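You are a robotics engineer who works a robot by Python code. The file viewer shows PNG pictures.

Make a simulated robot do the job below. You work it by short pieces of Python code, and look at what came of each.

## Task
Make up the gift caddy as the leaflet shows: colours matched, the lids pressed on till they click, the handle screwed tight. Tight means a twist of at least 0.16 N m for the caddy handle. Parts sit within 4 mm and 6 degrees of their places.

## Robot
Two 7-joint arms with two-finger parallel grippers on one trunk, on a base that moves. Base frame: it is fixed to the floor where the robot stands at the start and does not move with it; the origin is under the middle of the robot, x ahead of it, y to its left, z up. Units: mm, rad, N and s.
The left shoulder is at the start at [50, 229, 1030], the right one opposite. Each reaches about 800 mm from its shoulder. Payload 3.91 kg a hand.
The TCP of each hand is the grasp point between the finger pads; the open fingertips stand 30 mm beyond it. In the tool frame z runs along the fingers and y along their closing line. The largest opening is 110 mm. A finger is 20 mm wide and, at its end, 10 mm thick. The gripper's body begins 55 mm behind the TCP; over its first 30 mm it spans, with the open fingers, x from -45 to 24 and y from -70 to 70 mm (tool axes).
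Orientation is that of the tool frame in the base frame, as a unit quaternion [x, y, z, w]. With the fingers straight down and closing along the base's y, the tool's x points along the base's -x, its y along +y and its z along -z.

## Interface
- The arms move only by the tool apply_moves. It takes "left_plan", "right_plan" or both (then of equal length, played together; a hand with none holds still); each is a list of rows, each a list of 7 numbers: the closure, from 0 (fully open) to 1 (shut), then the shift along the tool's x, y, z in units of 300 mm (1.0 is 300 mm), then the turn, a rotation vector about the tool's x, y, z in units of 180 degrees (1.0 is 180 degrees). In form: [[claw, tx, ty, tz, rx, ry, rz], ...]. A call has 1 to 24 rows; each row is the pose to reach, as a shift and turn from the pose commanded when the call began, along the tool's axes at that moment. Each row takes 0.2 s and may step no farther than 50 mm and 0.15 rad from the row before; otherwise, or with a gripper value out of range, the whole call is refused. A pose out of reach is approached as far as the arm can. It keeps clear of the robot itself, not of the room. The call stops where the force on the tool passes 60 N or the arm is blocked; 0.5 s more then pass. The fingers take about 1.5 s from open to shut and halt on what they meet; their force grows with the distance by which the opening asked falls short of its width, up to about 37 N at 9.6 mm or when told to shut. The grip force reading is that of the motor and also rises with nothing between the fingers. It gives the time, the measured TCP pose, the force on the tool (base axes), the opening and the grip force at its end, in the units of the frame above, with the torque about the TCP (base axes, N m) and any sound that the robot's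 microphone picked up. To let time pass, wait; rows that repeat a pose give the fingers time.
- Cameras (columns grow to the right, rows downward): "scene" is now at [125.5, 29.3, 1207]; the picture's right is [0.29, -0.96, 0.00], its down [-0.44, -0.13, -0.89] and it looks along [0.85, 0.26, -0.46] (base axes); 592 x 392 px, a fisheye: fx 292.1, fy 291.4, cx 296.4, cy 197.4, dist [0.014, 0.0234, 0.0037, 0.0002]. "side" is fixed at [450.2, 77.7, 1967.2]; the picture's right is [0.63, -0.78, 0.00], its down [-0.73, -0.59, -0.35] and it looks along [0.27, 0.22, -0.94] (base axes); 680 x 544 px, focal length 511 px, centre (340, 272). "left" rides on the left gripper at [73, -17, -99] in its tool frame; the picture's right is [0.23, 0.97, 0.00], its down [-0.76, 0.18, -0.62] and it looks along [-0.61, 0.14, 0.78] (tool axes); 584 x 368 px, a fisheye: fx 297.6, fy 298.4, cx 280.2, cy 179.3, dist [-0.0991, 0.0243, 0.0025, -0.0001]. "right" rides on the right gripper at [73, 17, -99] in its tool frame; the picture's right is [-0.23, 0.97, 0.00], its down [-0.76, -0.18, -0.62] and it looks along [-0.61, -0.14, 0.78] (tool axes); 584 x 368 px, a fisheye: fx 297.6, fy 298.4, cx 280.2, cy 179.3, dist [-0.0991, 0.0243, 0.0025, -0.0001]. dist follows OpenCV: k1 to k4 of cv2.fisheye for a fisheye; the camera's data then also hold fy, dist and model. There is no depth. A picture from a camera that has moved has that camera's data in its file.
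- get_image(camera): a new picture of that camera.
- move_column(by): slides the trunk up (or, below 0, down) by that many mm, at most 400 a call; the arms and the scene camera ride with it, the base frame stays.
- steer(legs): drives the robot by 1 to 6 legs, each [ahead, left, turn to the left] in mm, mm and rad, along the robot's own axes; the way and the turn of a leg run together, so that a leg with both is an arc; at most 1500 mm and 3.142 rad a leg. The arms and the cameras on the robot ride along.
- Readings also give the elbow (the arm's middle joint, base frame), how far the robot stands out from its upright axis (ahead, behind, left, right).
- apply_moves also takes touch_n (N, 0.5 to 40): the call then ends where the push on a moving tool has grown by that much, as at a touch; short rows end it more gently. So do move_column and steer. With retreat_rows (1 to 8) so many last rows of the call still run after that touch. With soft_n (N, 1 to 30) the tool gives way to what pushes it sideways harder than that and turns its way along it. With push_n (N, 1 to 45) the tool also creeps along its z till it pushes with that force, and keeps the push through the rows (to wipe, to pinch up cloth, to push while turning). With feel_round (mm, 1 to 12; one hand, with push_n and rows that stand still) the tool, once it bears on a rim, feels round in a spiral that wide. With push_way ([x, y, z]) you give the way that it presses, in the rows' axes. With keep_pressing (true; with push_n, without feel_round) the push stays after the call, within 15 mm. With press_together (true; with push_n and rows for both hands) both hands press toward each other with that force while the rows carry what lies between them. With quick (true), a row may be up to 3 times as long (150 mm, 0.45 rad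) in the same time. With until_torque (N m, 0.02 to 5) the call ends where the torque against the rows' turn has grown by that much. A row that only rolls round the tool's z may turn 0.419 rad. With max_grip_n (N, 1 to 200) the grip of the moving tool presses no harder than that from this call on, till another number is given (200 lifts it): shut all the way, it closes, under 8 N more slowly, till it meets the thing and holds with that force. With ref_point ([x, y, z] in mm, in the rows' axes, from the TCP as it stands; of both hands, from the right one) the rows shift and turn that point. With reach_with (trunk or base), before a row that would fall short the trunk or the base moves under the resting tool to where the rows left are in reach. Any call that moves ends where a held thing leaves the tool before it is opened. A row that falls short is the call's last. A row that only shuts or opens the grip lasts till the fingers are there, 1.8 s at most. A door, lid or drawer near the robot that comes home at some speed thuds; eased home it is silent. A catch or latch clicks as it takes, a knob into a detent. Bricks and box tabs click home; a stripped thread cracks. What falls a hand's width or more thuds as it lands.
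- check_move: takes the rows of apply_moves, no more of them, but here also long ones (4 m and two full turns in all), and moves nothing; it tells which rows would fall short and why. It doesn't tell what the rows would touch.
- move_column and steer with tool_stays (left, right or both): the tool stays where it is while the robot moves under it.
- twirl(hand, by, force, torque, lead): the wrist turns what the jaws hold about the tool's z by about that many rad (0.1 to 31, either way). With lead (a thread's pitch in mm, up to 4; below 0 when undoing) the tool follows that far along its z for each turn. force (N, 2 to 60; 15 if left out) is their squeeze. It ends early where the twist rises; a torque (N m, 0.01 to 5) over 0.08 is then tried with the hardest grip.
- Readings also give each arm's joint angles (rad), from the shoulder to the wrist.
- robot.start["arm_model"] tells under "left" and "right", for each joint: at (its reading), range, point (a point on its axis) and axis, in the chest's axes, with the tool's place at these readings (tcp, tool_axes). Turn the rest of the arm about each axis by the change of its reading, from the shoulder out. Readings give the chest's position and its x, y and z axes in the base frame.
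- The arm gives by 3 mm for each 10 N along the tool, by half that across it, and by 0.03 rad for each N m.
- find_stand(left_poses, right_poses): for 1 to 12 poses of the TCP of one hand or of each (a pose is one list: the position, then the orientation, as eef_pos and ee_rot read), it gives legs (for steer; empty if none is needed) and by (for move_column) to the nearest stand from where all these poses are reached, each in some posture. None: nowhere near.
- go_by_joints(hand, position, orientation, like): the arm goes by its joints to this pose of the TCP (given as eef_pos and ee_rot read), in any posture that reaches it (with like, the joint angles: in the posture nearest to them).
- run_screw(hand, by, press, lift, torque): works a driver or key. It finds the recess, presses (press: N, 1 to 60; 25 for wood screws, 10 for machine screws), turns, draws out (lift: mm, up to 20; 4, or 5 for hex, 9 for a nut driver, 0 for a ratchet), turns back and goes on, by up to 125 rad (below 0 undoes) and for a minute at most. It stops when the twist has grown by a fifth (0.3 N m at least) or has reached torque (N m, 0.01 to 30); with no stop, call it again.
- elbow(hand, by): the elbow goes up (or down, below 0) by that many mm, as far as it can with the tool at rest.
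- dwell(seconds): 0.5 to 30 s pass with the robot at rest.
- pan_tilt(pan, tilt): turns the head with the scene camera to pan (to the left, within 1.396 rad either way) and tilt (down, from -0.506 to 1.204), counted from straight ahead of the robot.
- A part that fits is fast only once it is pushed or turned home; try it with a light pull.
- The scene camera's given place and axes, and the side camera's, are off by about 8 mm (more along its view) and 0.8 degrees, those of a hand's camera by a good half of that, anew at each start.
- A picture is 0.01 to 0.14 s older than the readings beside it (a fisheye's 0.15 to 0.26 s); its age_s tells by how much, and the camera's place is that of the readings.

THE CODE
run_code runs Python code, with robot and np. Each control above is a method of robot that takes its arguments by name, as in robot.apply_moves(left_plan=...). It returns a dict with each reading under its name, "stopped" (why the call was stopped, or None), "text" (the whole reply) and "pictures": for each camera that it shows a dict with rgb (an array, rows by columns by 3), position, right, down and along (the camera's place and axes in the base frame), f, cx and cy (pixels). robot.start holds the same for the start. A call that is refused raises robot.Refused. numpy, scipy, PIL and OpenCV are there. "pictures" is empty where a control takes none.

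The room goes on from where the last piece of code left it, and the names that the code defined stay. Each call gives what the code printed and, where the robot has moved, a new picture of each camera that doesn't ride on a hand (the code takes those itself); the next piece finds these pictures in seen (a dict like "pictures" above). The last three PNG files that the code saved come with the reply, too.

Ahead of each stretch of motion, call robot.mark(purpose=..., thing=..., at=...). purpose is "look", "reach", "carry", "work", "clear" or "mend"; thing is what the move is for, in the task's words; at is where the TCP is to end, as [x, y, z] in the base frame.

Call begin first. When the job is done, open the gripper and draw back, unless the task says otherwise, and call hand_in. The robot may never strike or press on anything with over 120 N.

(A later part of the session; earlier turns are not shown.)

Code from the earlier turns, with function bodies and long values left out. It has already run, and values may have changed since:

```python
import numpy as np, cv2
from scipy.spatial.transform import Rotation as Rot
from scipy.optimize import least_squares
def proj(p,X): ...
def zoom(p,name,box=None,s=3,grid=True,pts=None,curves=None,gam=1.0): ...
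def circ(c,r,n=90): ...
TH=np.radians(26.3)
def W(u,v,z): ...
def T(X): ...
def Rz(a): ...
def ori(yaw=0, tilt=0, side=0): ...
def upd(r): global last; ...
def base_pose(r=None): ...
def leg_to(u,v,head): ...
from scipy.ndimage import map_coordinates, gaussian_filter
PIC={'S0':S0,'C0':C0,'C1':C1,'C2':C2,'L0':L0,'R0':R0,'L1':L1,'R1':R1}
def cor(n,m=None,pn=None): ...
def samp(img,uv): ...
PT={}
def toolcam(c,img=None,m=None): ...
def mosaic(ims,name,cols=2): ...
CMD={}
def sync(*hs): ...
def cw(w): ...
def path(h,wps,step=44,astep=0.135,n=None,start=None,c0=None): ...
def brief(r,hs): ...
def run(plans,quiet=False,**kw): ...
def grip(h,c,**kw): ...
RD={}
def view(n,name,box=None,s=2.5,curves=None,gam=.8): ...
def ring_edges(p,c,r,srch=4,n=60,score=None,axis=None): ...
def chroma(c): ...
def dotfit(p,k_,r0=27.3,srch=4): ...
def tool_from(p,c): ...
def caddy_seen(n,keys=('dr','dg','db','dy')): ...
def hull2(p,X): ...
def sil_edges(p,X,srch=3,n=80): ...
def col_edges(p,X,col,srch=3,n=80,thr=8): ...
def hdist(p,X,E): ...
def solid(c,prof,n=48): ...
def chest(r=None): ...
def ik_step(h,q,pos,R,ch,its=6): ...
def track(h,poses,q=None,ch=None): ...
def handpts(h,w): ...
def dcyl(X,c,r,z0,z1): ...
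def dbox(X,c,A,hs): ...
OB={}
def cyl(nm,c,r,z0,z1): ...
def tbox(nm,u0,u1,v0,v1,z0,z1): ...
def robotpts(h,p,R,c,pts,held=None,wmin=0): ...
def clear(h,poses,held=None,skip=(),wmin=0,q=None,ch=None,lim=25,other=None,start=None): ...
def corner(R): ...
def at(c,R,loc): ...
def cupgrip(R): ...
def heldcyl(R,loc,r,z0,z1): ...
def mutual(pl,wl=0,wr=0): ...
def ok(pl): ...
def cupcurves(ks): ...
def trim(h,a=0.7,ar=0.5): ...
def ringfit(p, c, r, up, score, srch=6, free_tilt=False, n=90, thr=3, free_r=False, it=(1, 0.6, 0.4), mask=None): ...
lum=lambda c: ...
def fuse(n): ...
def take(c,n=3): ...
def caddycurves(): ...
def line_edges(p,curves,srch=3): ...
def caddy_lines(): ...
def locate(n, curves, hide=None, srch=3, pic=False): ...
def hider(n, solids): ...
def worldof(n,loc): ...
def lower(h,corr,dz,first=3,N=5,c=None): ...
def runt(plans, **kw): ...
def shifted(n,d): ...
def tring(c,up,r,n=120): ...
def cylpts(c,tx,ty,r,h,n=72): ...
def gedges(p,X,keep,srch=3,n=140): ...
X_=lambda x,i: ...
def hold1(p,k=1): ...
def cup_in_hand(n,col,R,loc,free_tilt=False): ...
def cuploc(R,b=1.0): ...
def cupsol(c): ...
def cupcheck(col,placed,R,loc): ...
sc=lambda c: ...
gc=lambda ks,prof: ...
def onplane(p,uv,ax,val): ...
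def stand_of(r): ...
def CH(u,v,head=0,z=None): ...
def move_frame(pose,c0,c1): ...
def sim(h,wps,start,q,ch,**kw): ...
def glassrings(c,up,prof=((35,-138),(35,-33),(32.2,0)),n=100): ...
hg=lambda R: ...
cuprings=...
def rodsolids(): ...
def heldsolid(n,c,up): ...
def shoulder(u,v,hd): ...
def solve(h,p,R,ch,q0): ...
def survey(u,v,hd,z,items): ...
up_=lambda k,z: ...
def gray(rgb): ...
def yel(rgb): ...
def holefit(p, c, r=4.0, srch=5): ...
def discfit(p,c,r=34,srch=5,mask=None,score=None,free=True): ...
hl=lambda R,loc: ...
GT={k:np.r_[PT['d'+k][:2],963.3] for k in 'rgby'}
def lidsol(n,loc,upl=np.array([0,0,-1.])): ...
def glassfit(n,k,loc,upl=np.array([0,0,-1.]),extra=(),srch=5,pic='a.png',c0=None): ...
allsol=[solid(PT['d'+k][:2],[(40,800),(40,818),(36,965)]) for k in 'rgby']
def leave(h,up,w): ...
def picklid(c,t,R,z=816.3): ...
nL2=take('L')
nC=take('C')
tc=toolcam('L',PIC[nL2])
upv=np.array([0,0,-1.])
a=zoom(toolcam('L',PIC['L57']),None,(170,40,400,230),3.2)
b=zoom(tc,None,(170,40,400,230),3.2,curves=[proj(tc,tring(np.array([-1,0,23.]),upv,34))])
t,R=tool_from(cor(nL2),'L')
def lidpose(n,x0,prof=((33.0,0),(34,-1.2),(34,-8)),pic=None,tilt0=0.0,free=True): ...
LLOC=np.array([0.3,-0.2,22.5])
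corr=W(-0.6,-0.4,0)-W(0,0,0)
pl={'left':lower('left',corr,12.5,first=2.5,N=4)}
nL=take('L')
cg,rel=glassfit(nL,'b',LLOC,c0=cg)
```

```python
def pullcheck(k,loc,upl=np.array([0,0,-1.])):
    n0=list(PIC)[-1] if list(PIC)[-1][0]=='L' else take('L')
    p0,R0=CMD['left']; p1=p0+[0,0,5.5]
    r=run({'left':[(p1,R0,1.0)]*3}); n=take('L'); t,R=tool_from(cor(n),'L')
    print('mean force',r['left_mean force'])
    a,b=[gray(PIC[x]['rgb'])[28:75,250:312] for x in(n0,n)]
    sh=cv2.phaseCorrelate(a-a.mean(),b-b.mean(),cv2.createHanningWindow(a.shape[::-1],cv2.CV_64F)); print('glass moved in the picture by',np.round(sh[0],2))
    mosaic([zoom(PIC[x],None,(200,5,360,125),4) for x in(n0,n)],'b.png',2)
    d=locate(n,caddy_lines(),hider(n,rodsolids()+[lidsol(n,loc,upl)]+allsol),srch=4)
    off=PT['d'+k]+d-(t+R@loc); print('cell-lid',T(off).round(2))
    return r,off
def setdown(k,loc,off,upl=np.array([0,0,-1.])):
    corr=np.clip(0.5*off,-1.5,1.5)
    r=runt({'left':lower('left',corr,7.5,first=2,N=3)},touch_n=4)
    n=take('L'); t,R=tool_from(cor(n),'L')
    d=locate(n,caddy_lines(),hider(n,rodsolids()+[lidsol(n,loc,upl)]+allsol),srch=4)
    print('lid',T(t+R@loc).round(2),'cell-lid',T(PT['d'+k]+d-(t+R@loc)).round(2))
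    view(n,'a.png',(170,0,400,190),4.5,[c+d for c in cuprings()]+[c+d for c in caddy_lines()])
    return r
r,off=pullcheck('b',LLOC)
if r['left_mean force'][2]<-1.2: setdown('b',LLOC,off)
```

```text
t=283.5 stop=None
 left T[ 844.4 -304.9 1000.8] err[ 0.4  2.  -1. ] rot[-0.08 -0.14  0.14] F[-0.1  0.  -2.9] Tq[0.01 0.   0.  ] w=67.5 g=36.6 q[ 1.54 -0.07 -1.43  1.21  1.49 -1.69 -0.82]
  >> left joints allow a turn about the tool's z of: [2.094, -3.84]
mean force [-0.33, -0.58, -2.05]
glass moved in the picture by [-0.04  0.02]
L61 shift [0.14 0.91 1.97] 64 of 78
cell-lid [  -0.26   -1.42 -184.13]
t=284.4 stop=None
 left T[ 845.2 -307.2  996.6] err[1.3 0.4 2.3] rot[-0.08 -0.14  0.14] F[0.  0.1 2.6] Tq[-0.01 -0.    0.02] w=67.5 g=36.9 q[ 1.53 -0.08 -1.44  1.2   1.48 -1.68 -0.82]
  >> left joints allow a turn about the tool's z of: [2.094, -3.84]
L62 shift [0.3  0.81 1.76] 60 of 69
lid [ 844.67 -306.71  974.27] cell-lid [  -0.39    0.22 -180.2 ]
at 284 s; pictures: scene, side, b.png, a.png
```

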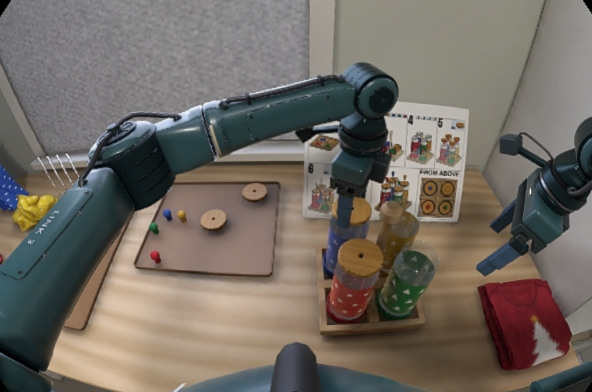

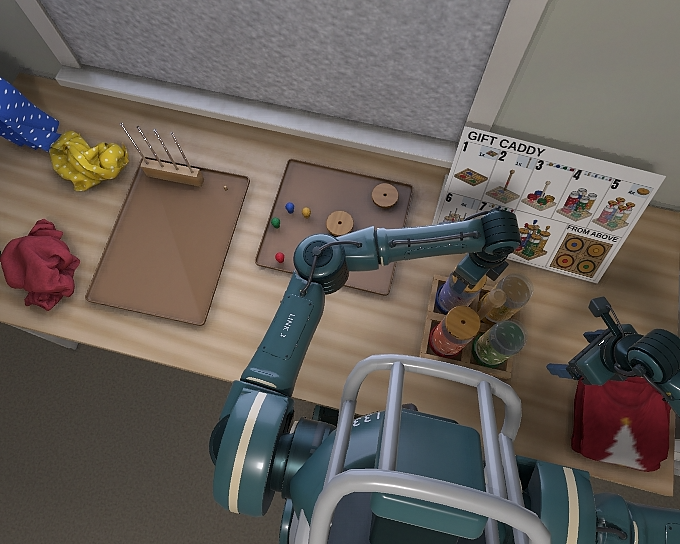

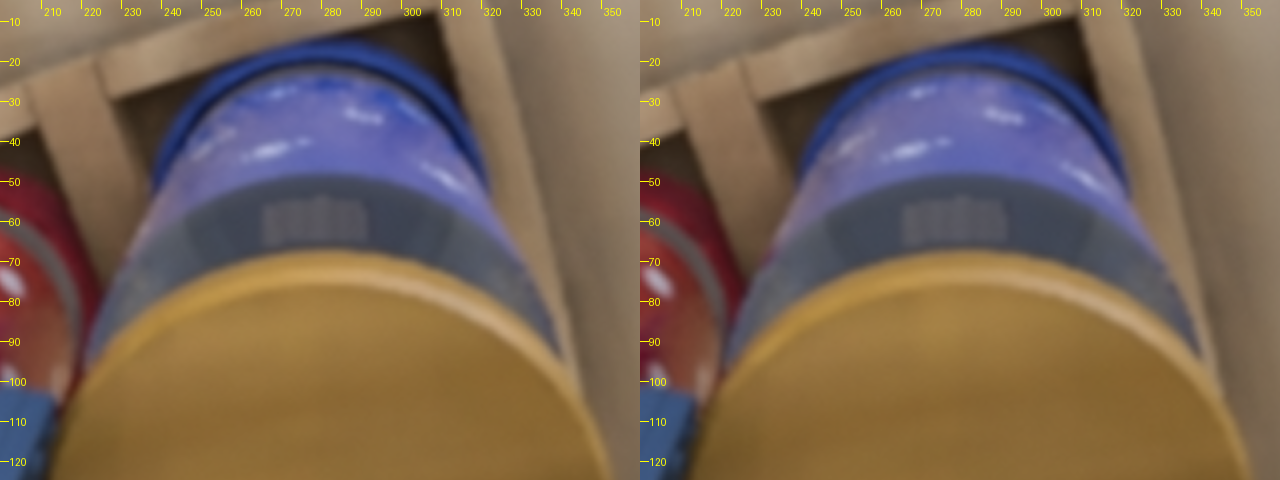

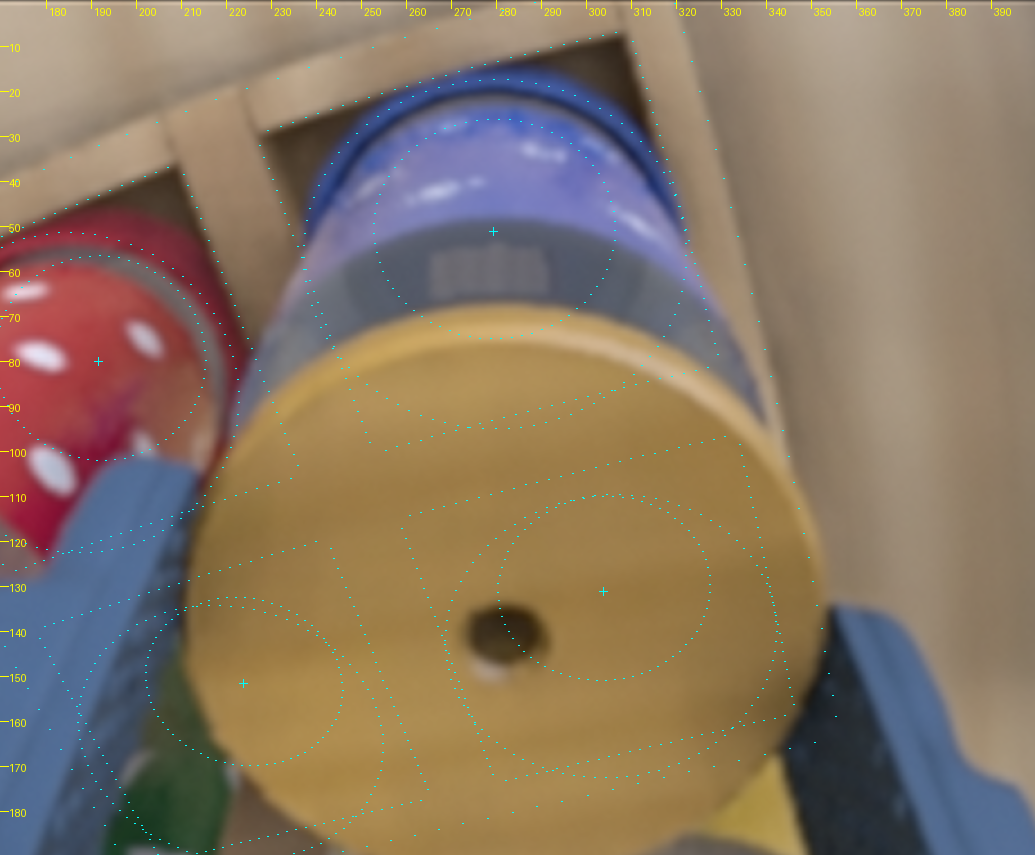

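```python
cyl('gb',PT['db'][:2],35.3,795,973)
CMD['left']=(CMD['left'][0]+[0,0,1.2],CMD['left'][1])
p0,R0,wl=leave('left',30,80)
Rl=ori(-160,0)
pre=np.r_[PT['lc'][:2],858]
wl+=[(W(885,-200,1005),ori(-132,0),cw(80),60),(pre,Rl,cw(78),0)]
pl={'left':path('left',wl,c0=cw(80),astep=.145)}
clear('left',pl['left']+[(pre-[0,0,42],Rl,cw(77))])
if ok({'left':pl['left']+[(pre-[0,0,42],Rl,cw(77))]}):
    robot.mark(purpose='clear',thing='lid on the blue glass',at=(p0+[0,0,30]).round().tolist())
    grip('left',cw(80)); assert last['left_width']>76
    robot.mark(purpose='reach',thing='third lid',at=np.r_[PT['lc'][:2],816].round().tolist())
    run(pl)
    nL=take('L'); nC=take('C'); p=cor(nL)
    h,rh,e=holefit(p,PT['lc']); c,r_,e2,E=discfit(p,PT['lc']-[0,0,1]); t,R=tool_from(p,'L')
    print(T(h).round(2),rh,T(c).round(2),r_,e2,'tool',T(t).round(2),'cmd',T(CMD['left'][0]).round(2))
    zoom(p,'a.png',None,2,pts=E,curves=[proj(p,circ(h,rh))])
    view(nC,'b.png',(300,180,450,340),6,[circ(np.r_[PT[k][:2],930.3],35) for k in('dg','dy')]+[circ(np.r_[PT[k][:2],972],34) for k in('dr','db')])
```

```text
left 12 rows; ik err 0.0 q [ 1.27  0.38 -1.51  0.83  1.4  -1.35 -2.32] limit margin [1.4  0.32 1.05 0.8  1.35 0.28 0.68] elbow [ 715.  112. 1076.]
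    [(0.0, 'finger', 'table', 11), (4.4, 'finger', 'lc', 11), (6.1, 'finger', 'gb', 0), (18.7, 'finger', 'gr', 0)]
every row is in reach
t=285.0 stop=None
 left T[ 845.2 -308.2  994.2] err[ 1.4 -0.6 -1.3] rot[-0.08 -0.14  0.14] F[ 0.2  0.  -1.6] Tq[ 0.02 -0.02 -0.01] w=80.4 g=0.0 q[ 1.53 -0.08 -1.44  1.2   1.48 -1.68 -0.82]
  >> left joints allow a turn about the tool's z of: [2.094, -3.84]
t=287.6 stop=None
 left T[983.7  -1.5 855.3] err[ 0.1  0.6 -2.7] rot[0.13 0.22 0.11] F[-0.4 -0.3  0.3] Tq[-0.   -0.01 -0.01] w=78.8 g=0.1 q[ 1.33  0.42 -1.49  0.91  1.41 -1.42 -2.29]
  >> left joints allow a turn about the tool's z of: [0.698, -5.236]
[ 9.8712e+02 -5.9000e-01  8.0053e+02] 3.7235700034934074 [ 9.8664e+02 -5.9000e-01  7.9953e+02] 34.50547053608675 0.10542914286536131 tool [984.49  -1.96 855.49] cmd [983.59  -2.1  858.  ]
at 288 s; pictures: scene, side, a.png, b.png
```

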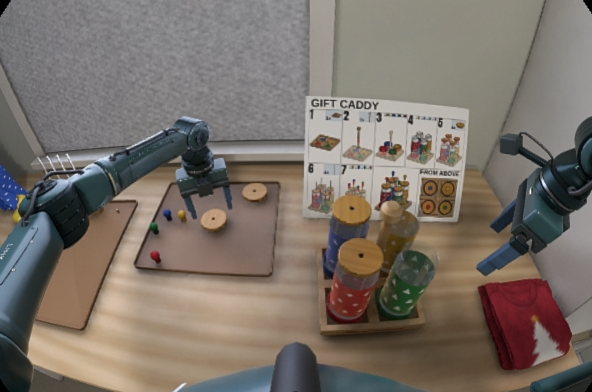

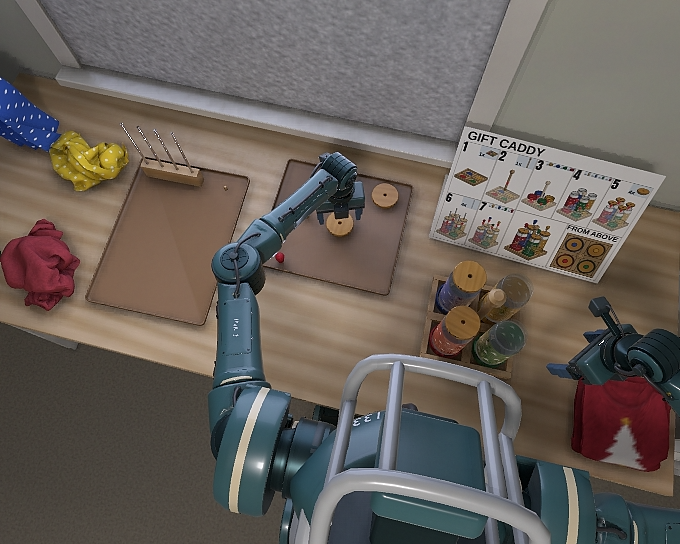

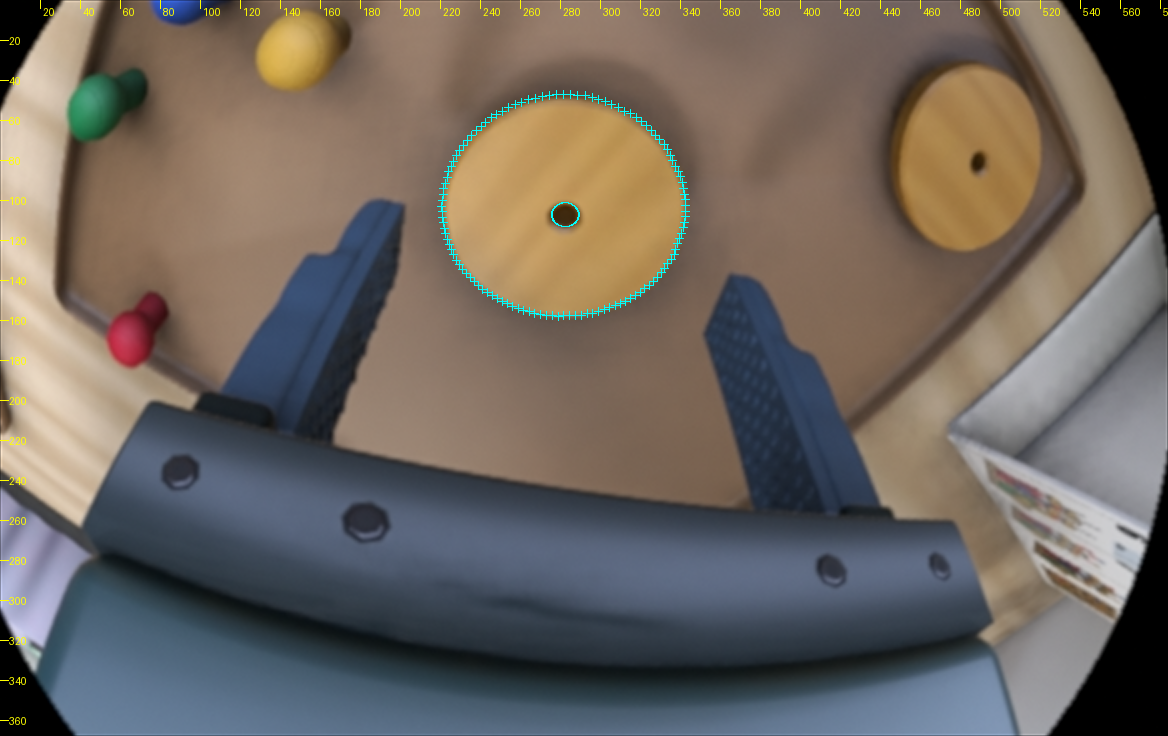

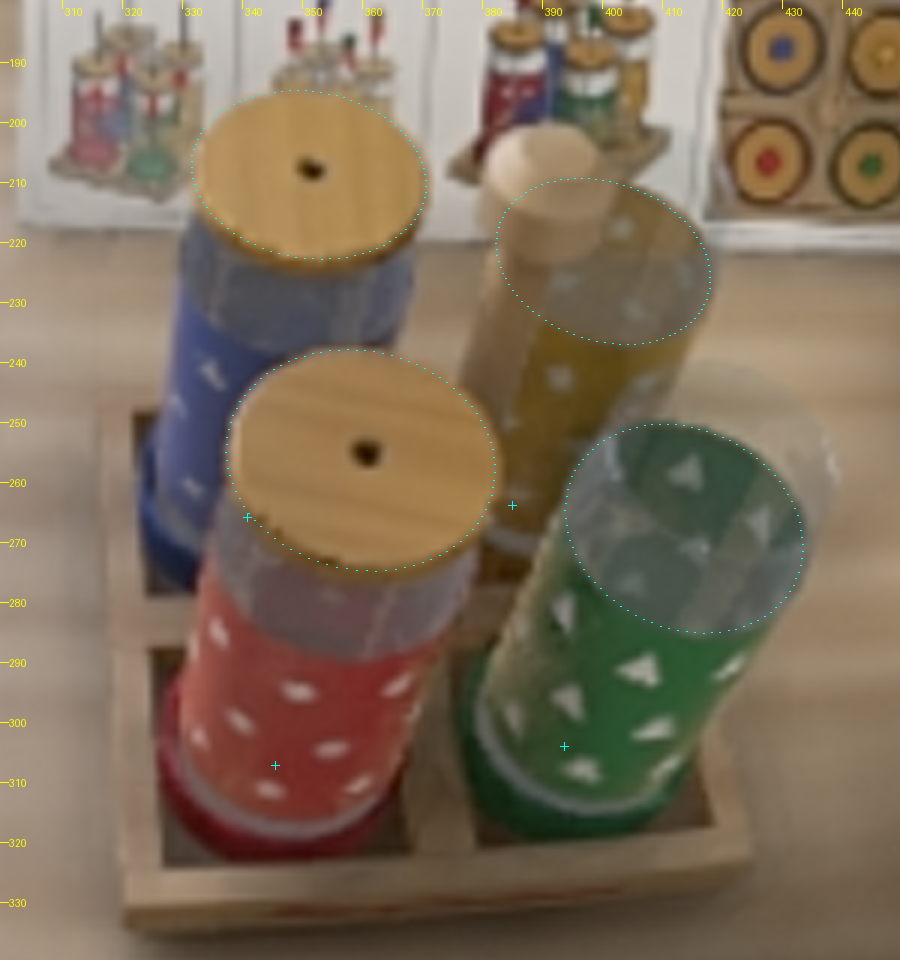

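```python
nL,loc=picklid(c,t,Rl,z=818.0)
l0,u0=lidpose(nL,[0,0,16.2])
LLOC=np.r_[loc[0]-0.6,loc[1]*0.5,16.2]
OB.pop('lc',None)
C1=(370,-150,-23)
(cx,cy),hd0=base_pose(); dth=TH+np.radians(C1[2])-hd0
def after(X): return W(C1[0],C1[1],0)+Rz(dth)@(X-np.r_[cx,cy,0])
def before(X): return np.r_[cx,cy,0]+Rz(-dth)@(X-W(C1[0],C1[1],0))
mid=before(W(865,-225,1028)); print(T(mid))
p1=CMD['left'][0]
pl={'left':path('left',[(p1+[0,0,45],Rl,1.0,25),(mid,Rl,1.0,0)],step=40)}
clear('left',pl['left'],hl(Rl,LLOC),wmin=68)
if abs(loc[0])<2.5 and ok(pl):
    robot.mark(purpose='carry',thing='lid for the yellow glass',at=np.r_[GT['y'][:2],989].round().tolist())
    r=run(pl); assert not r['stopped']
    nL=take('L'); l1,u1=lidpose(nL,[0,0,16.2],pic='a.png')
```

```text
every row is in reach
t=288.9 stop=None
 left T[984.9  -1.1 815.1] err[-0.2  0.1 -2.9] rot[0.13 0.22 0.11] F[ 1.2  0.1 -0.6] Tq[-0.   -0.01 -0.02] w=76.9 g=0.1 q[ 1.26  0.37 -1.49  0.81  1.39 -1.35 -2.34]
  >> left joints allow a turn about the tool's z of: [0.524, -5.411]
t=289.8 stop=None
 left T[985.   -1.3 815.1] err[-0.1 -0.1 -2.9] rot[0.13 0.22 0.11] F[-0.4 -0.   0.3] Tq[0.02 0.   0.  ] w=67.5 g=37.3 q[ 1.26  0.37 -1.49  0.81  1.39 -1.35 -2.34]
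  >> left joints allow a turn about the tool's z of: [0.524, -5.411]
hole in tool [-0.98 -0.06 16.2 ] 3.7072554909899385 0.07589551056076704
L64 lid at [ 0.5  -0.3  11.68] tilt deg [0.8 1.2] err 0.20 hole res [0.3  1.65]
[ 866.59707703  -88.73287599 1028.        ]
left 8 rows; ik err 0.0 q [ 1.55  0.54 -1.37  1.61  1.56 -1.76 -1.72] limit margin [1.41 0.79 1.08 0.82 1.3  0.24 0.69] elbow [ 708.  160. 1161.]
    [(10.6, 'held', 'table', 0), (12.8, 'finger', 'table', 0)]
every row is in reach
t=291.9 stop=None
 left T[ 866.8  -87.5 1023.8] err[ 0.2  1.2 -4.2] rot[0.12 0.11 0.11] F[-0.2  0.5 -0.3] Tq[ 0.02 -0.03  0.02] w=67.5 g=37.3 q[ 1.56  0.55 -1.39  1.61  1.57 -1.74 -1.73]
  >> left joints allow a turn about the tool's z of: [1.222, -4.712]
L65 lid at [ 0.36 -0.45 12.67] tilt deg [0.1 0.3] err 0.26 hole res [-0.05  0.64]
at 292 s; pictures: scene, side, a.png
```

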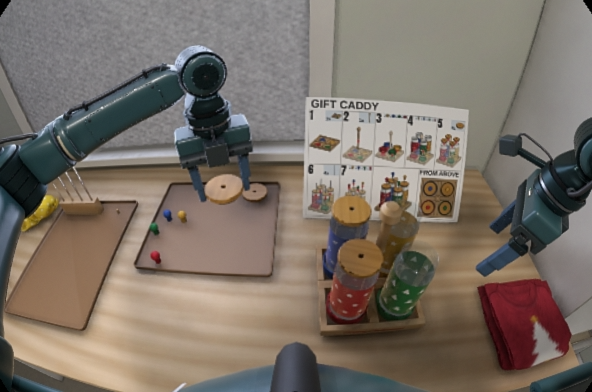

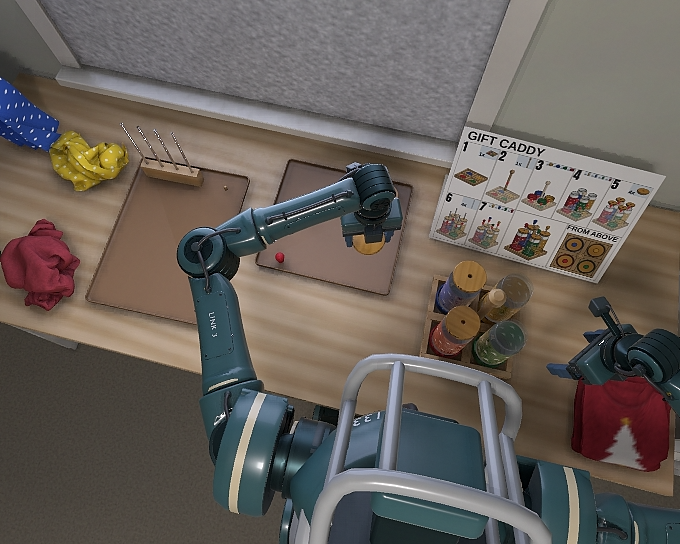

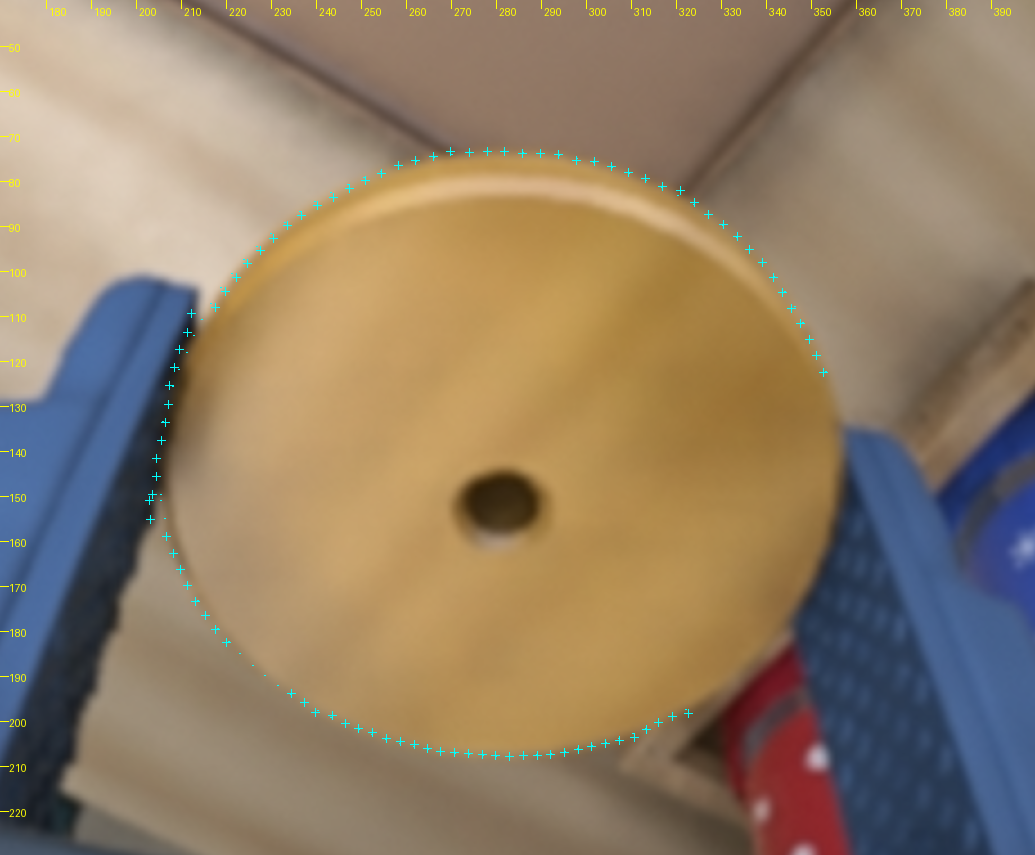

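```python
LLOC=np.array([0.05,-0.3,14.3])
r=upd(robot.steer(legs=[leg_to(C1[0],C1[1],TH+np.radians(C1[2]))])); sync(); brief(r,['left','right']); assert not r['stopped']
print(T(np.r_[base_pose()[0],0]),np.degrees(base_pose()[1]-TH),last['chest position'],T(last['right_elbow']))
nL=take('L'); nC=take('C')
d=locate(nL,caddy_lines(),hider(nL,rodsolids()+[lidsol(nL,LLOC)]+allsol),srch=5)
view(nL,'a.png',None,2,[c+d for c in caddy_lines()]+[circ(np.r_[PT[k][:2],972],34) for k in('dr','db')])
view(nC,'b.png',None,2,[circ(np.r_[PT[k][:2],930.3],35) for k in('dg','dy')]+[circ(np.r_[PT[k][:2],972],34) for k in('dr','db')])
Ry=ori(-205,0)
hov=at(GT['y']+[0,0,15.7+11],Ry,LLOC)
wl=[(W(872,-355,1022),ori(-200,0),1.0,30),(hov,Ry,1.0,0)]
pl={'left':path('left',wl,step=35)}
clear('left',pl['left'],hl(Ry,LLOC),wmin=68); mutual(pl,68,0); ok(pl)
```

```text
t=293.7 stop=None
 left T[ 865.3 -226.8 1025.2] err[0. 0. 0.] rot[0. 0. 0.] F[0.6 0.4 0.5] Tq[ 0.02 -0.01 -0.01] w=67.5 g=37.6 q[ 1.56  0.55 -1.39  1.61  1.57 -1.74 -1.73]
 right T[ 558.1 -554.4 1034.4] err[0. 0. 0.] rot[0. 0. 0.] F[ 0.1  0.3 -1. ] Tq[ 0.    0.03 -0.02] w=87.8 g=0.0 q[ 1.64  1.52 -1.42  2.33 -1.4   1.47 -0.05]
[ 370.13493892 -148.68727918    0.        ] -23.36520686013924 [397.7, 30.7, 1163.5] [ 236.71223592 -676.61969183 1164.        ]
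L66 shift [-0.27  0.82 -0.04] 40 of 52
left 7 rows; ik err 0.0 q [ 1.57 -0.06 -1.45  0.94  1.5  -1.67 -2.17] limit margin [1.38 0.34 1.11 0.9  1.3  0.26 0.83] elbow [ 774. -116. 1166.]
    [(9.1, 'finger', 'gb', 5), (10.0, 'held', 'gy', 6), (10.3, 'finger', 'gy', 6), (11.8, 'held', 'gb', 4), (18.9, 'held', 'knob', 5)]
between the arms (193, 'body', 'cam', 6)
every row is in reach
at 294 s; pictures: scene, side, a.png, b.png
```

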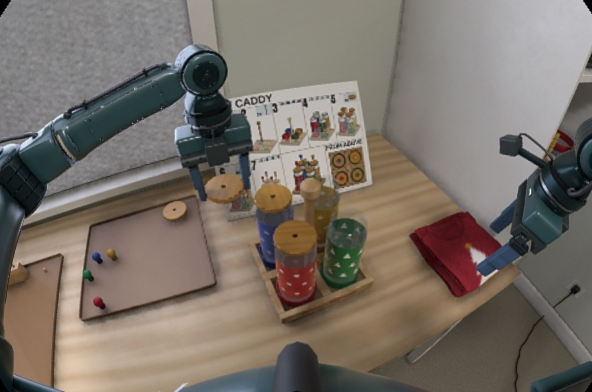

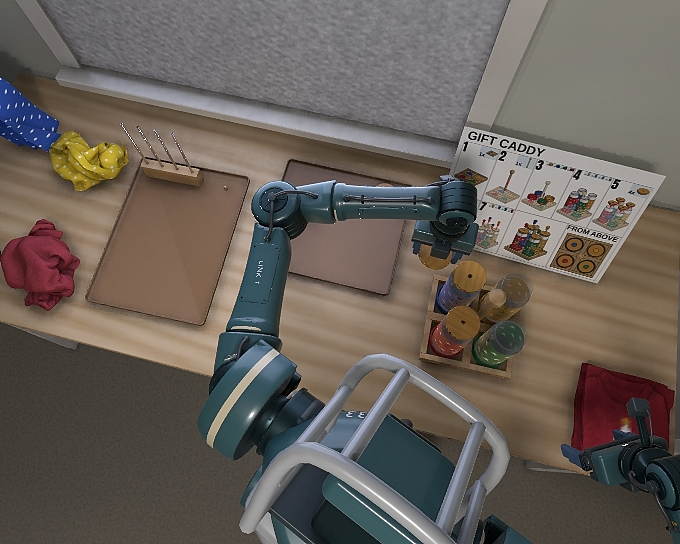

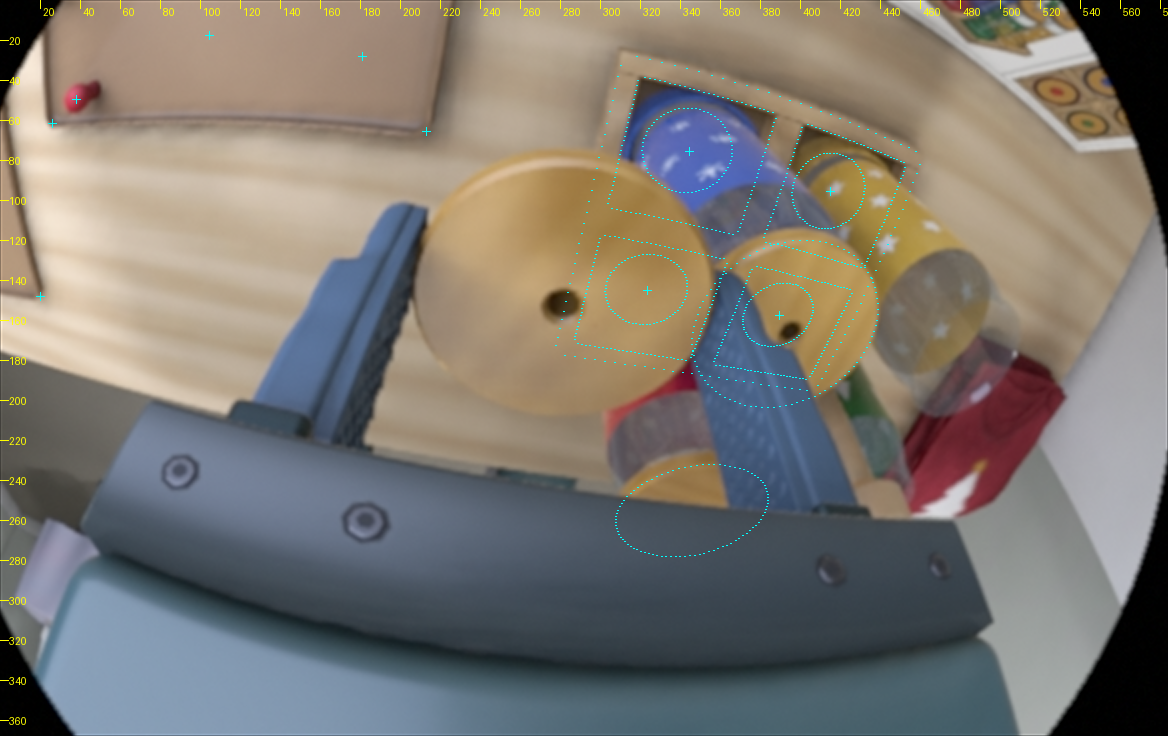

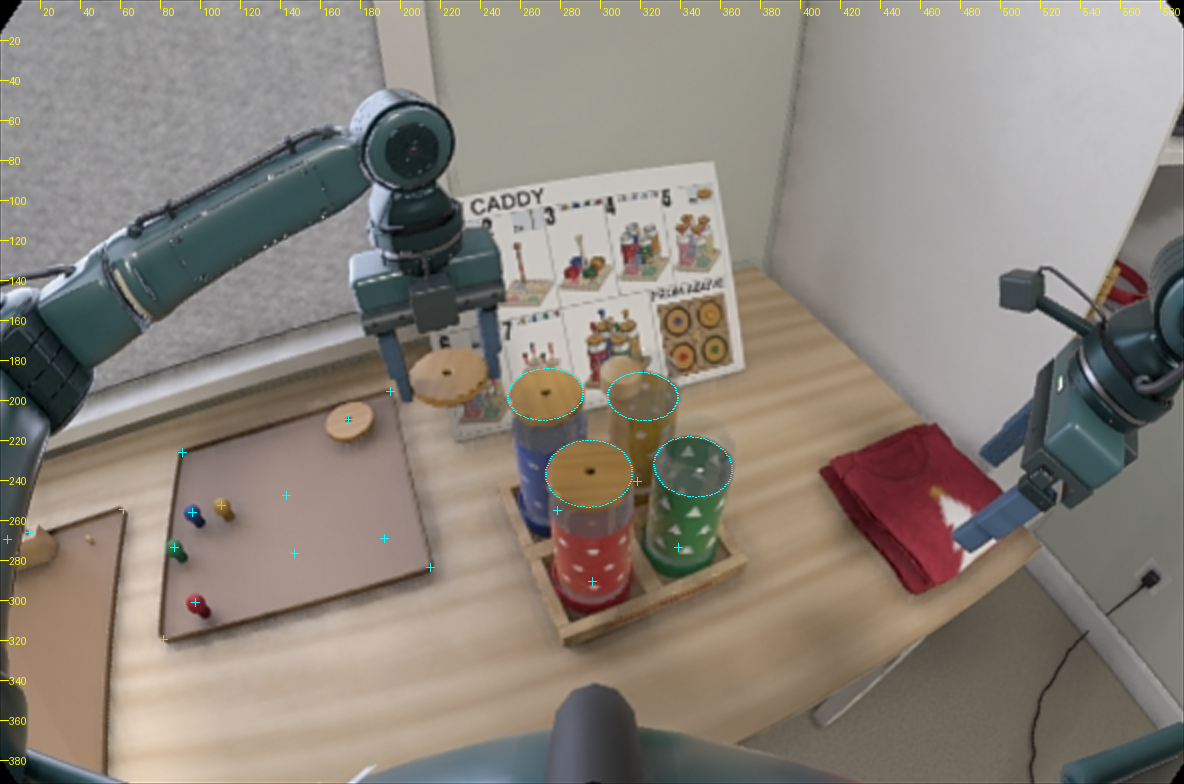

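```python
r=run(pl); assert not r['stopped']
nL=take('L'); l1,u1=lidpose(nL,LLOC); cg,rel=glassfit(nL,'y',LLOC)
t,R=tool_from(cor(nL),'L'); print('cmd-tool',T(CMD['left'][0]-t).round(2))
```

```text
t=295.5 stop=None
 left T[ 841.5 -408.  1003.8] err[-1.9 -0.4 -0.5] rot[ 0.21 -0.1   0.08] F[0.3 1.  0.5] Tq[-0.01 -0.    0.  ] w=67.5 g=36.7 q[ 1.58 -0.06 -1.45  0.94  1.5  -1.67 -2.16]
  >> left joints allow a turn about the tool's z of: [0.698, -5.236]
L67 lid at [ 0.52 -0.92 11.9 ] tilt deg [ 0.1 -0.6] err 0.25 hole res [-1.18 -1.11]
L67 glass [ 844.71 -408.96  930.3 ] lid [ 841.4  -408.2   989.35] glass-lid [  3.31  -0.77 -26.05] n 43 err 0.05
cmd-tool [2.2  0.93 0.65]
at 295 s; pictures: scene, side, a.png
```

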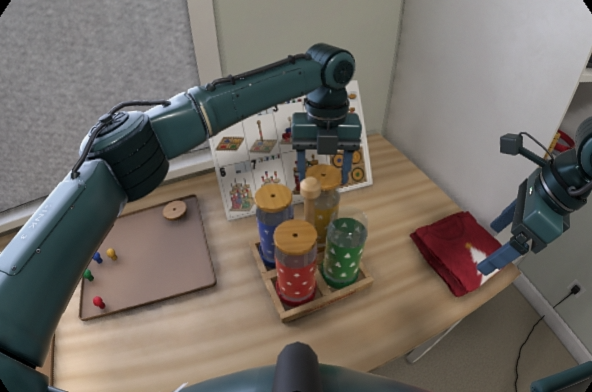

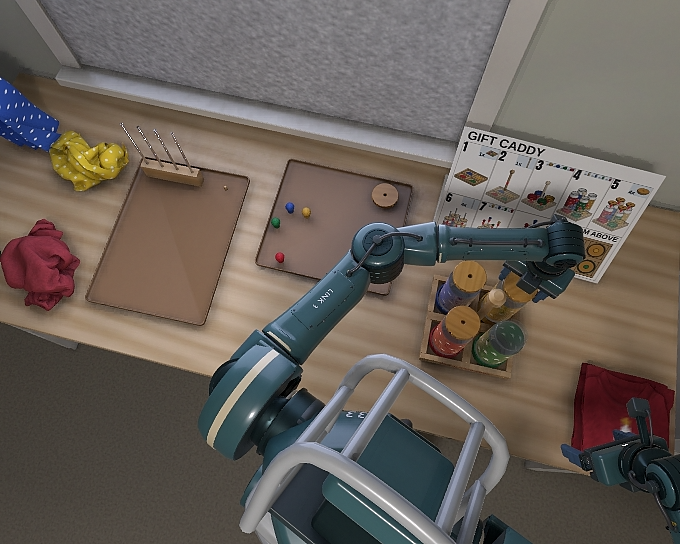

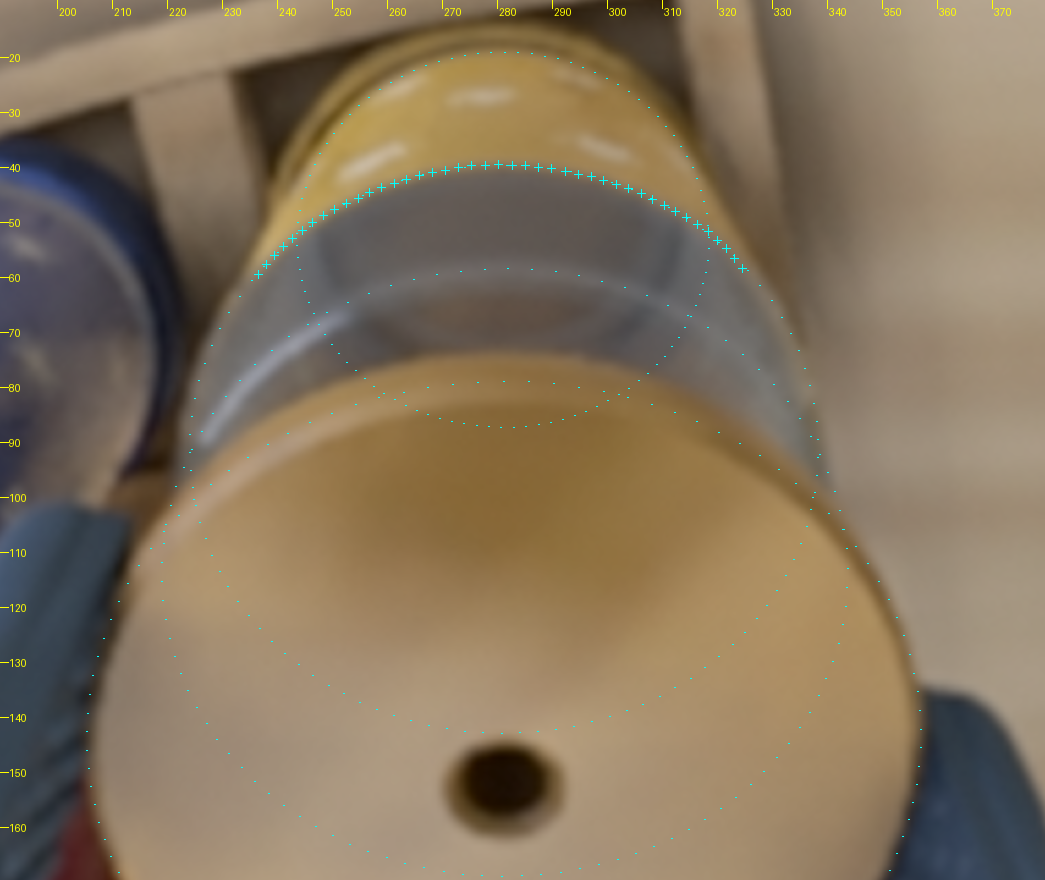

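```python
corr=W(2.7,-0.9,0)-W(0,0,0)
pl={'left':lower('left',corr,20.5,first=1.5,N=6)}
robot.mark(purpose='work',thing='lid on the yellow glass',at=(pl['left'][-1][0]+[0,0,3]).round().tolist())
r=runt(pl,touch_n=7)
snap='snap' in r['text'] or 'click' in r['text']
nL=take('L'); lidpose(nL,LLOC); cg,rel=glassfit(nL,'y',LLOC,c0=cg,pic='c.png')
if snap:
    r,off=pullcheck('y',LLOC)
    if r['left_mean force'][2]<-1.2: setdown('y',LLOC,off)
```

```text
t=297.0 stop=None
 left T[ 843.6 -408.8  988.8] err[-2.5 -0.3  5. ] rot[0.1  0.21 0.08] F[-1.1  1.6  7. ] Tq[-0.   0.1  0. ] w=67.5 g=37.0 q[ 1.55 -0.07 -1.46  0.92  1.48 -1.65 -2.18]
  >> left joints allow a turn about the tool's z of: [0.698, -5.236]
  >> heard: snap
L68 lid at [ 0.32 -0.7  12.22] tilt deg [ 0.1 -1. ] err 0.25 hole res [-0.84 -1.06]
L68 glass [ 843.99 -408.16  930.3 ] lid [ 844.77 -408.49  973.97] glass-lid [ -0.78   0.32 -10.67] n 46 err 0.08
t=297.6 stop=None
 left T[ 845.4 -409.6  987.4] err[-0.7 -1.1 -1.9] rot[0.2  0.16 0.08] F[-0.4 -0.1 -1.9] Tq[-0.    0.11 -0.05] w=67.5 g=36.5 q[ 1.55 -0.07 -1.46  0.92  1.48 -1.65 -2.19]
  >> left joints allow a turn about the tool's z of: [0.698, -5.236]
mean force [-0.54, 0.1, -1.01]
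glass moved in the picture by [-0.13 -0.59]
L69 shift [0.93 0.28 0.01] 51 of 74
cell-lid [  -1.82    2.48 -181.  ]
at 298 s; pictures: scene, side, c.png, b.png
```

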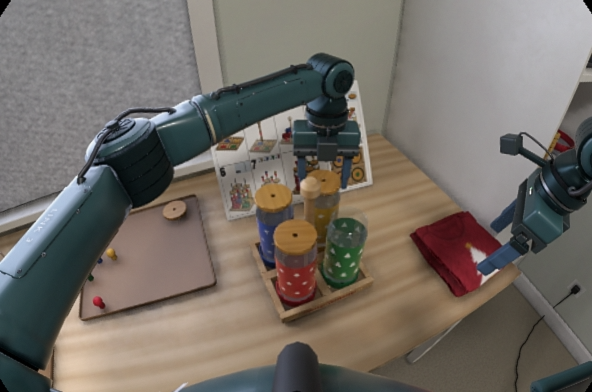

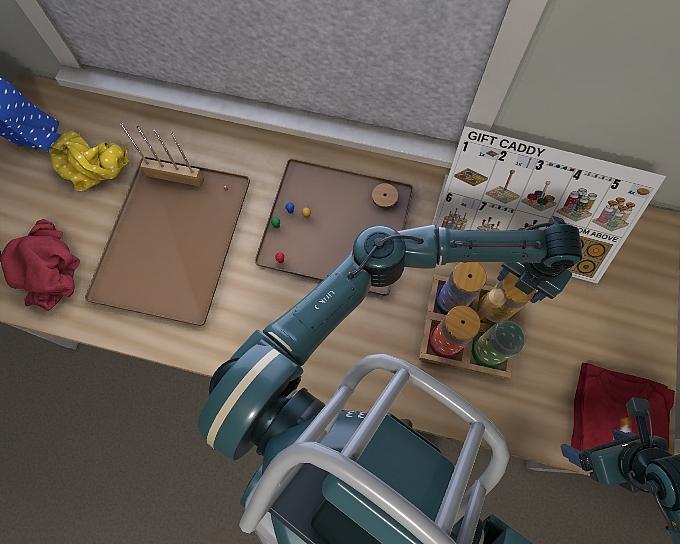

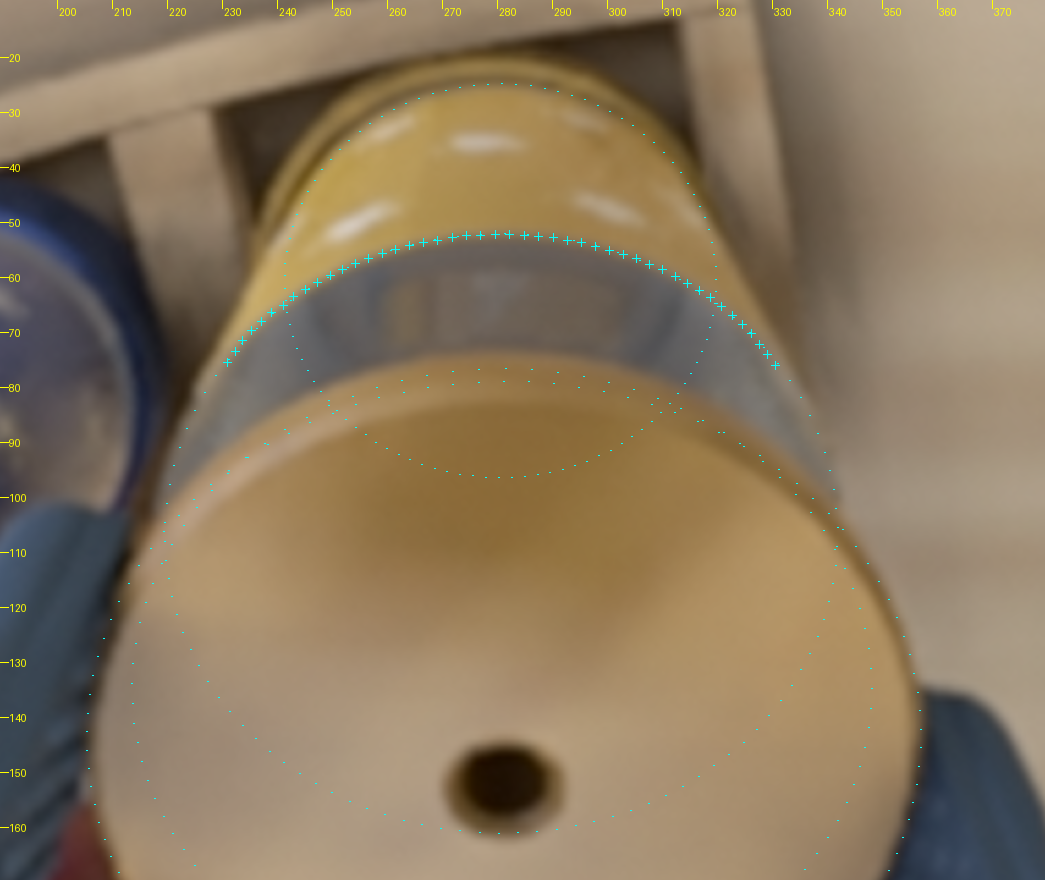

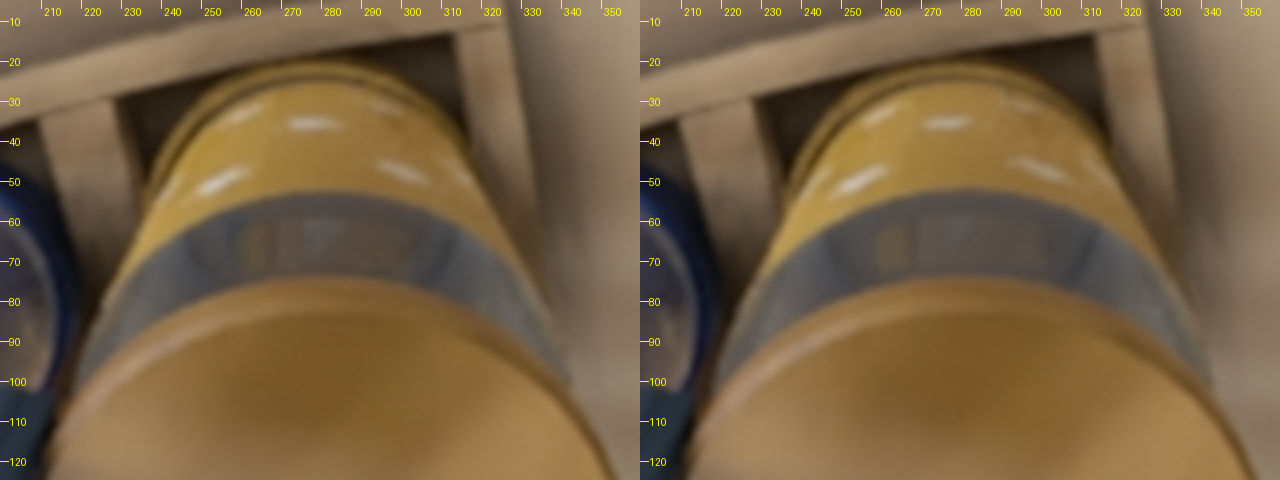

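```python
n0=take('L')
p0,R0=CMD['left']; p1=p0+W(-1.0,1.4,4.5)-W(0,0,0)
r=run({'left':[(p1,R0,1.0)]*3}); n=take('L'); t,R=tool_from(cor(n),'L')
print('mean force',r['left_mean force'])
a,b=[gray(PIC[x]['rgb'])[28:75,250:312] for x in(n0,n)]
sh=cv2.phaseCorrelate(a-a.mean(),b-b.mean(),cv2.createHanningWindow(a.shape[::-1],cv2.CV_64F)); print('glass moved in the picture by',np.round(sh[0],2))
mosaic([zoom(PIC[x],None,(200,5,360,125),4) for x in(n0,n)],'b.png',2)
d=locate(n,caddy_lines(),hider(n,rodsolids()+[lidsol(n,LLOC)]+allsol),srch=4)
off=PT['dy']+d-(t+R@LLOC); print('cell-lid',T(off).round(2))
if r['left_mean force'][2]<-1.5: setdown('y',LLOC,off)
```

```text
t=298.3 stop=None
 left T[ 844.9 -408.1  993.6] err[-0.2 -1.1 -0.2] rot[ 0.21 -0.1   0.3 ] F[ 0.  -0.4 -2.1] Tq[-0.   -0.01 -0.01] w=67.5 g=36.3 q[ 1.56 -0.06 -1.45  0.93  1.48 -1.66 -2.18]
  >> left joints allow a turn about the tool's z of: [0.698, -5.236]
mean force [-0.4, 0.59, -2.7]
glass moved in the picture by [-0.16 -0.12]
L71 shift [ 0.12  0.51 -0.05] 49 of 63
cell-lid [  -2.03    0.98 -187.24]
t=299.2 stop=None
 left T[ 844.7 -407.7  987.9] err[ 0.6 -1.1  1.6] rot[ 0.21 -0.1   0.3 ] F[-0.1  1.2  1.9] Tq[-0.04 -0.07 -0.02] w=67.5 g=36.8 q[ 1.54 -0.06 -1.46  0.94  1.48 -1.65 -2.17]
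  >> left joints allow a turn about the tool's z of: [0.698, -5.236]
L72 shift [0.36 0.09 1.65] 51 of 65
lid [ 845.04 -407.22  973.53] cell-lid [  -1.09    0.   -179.51]
at 299 s; pictures: scene, side, b.png, a.png
```

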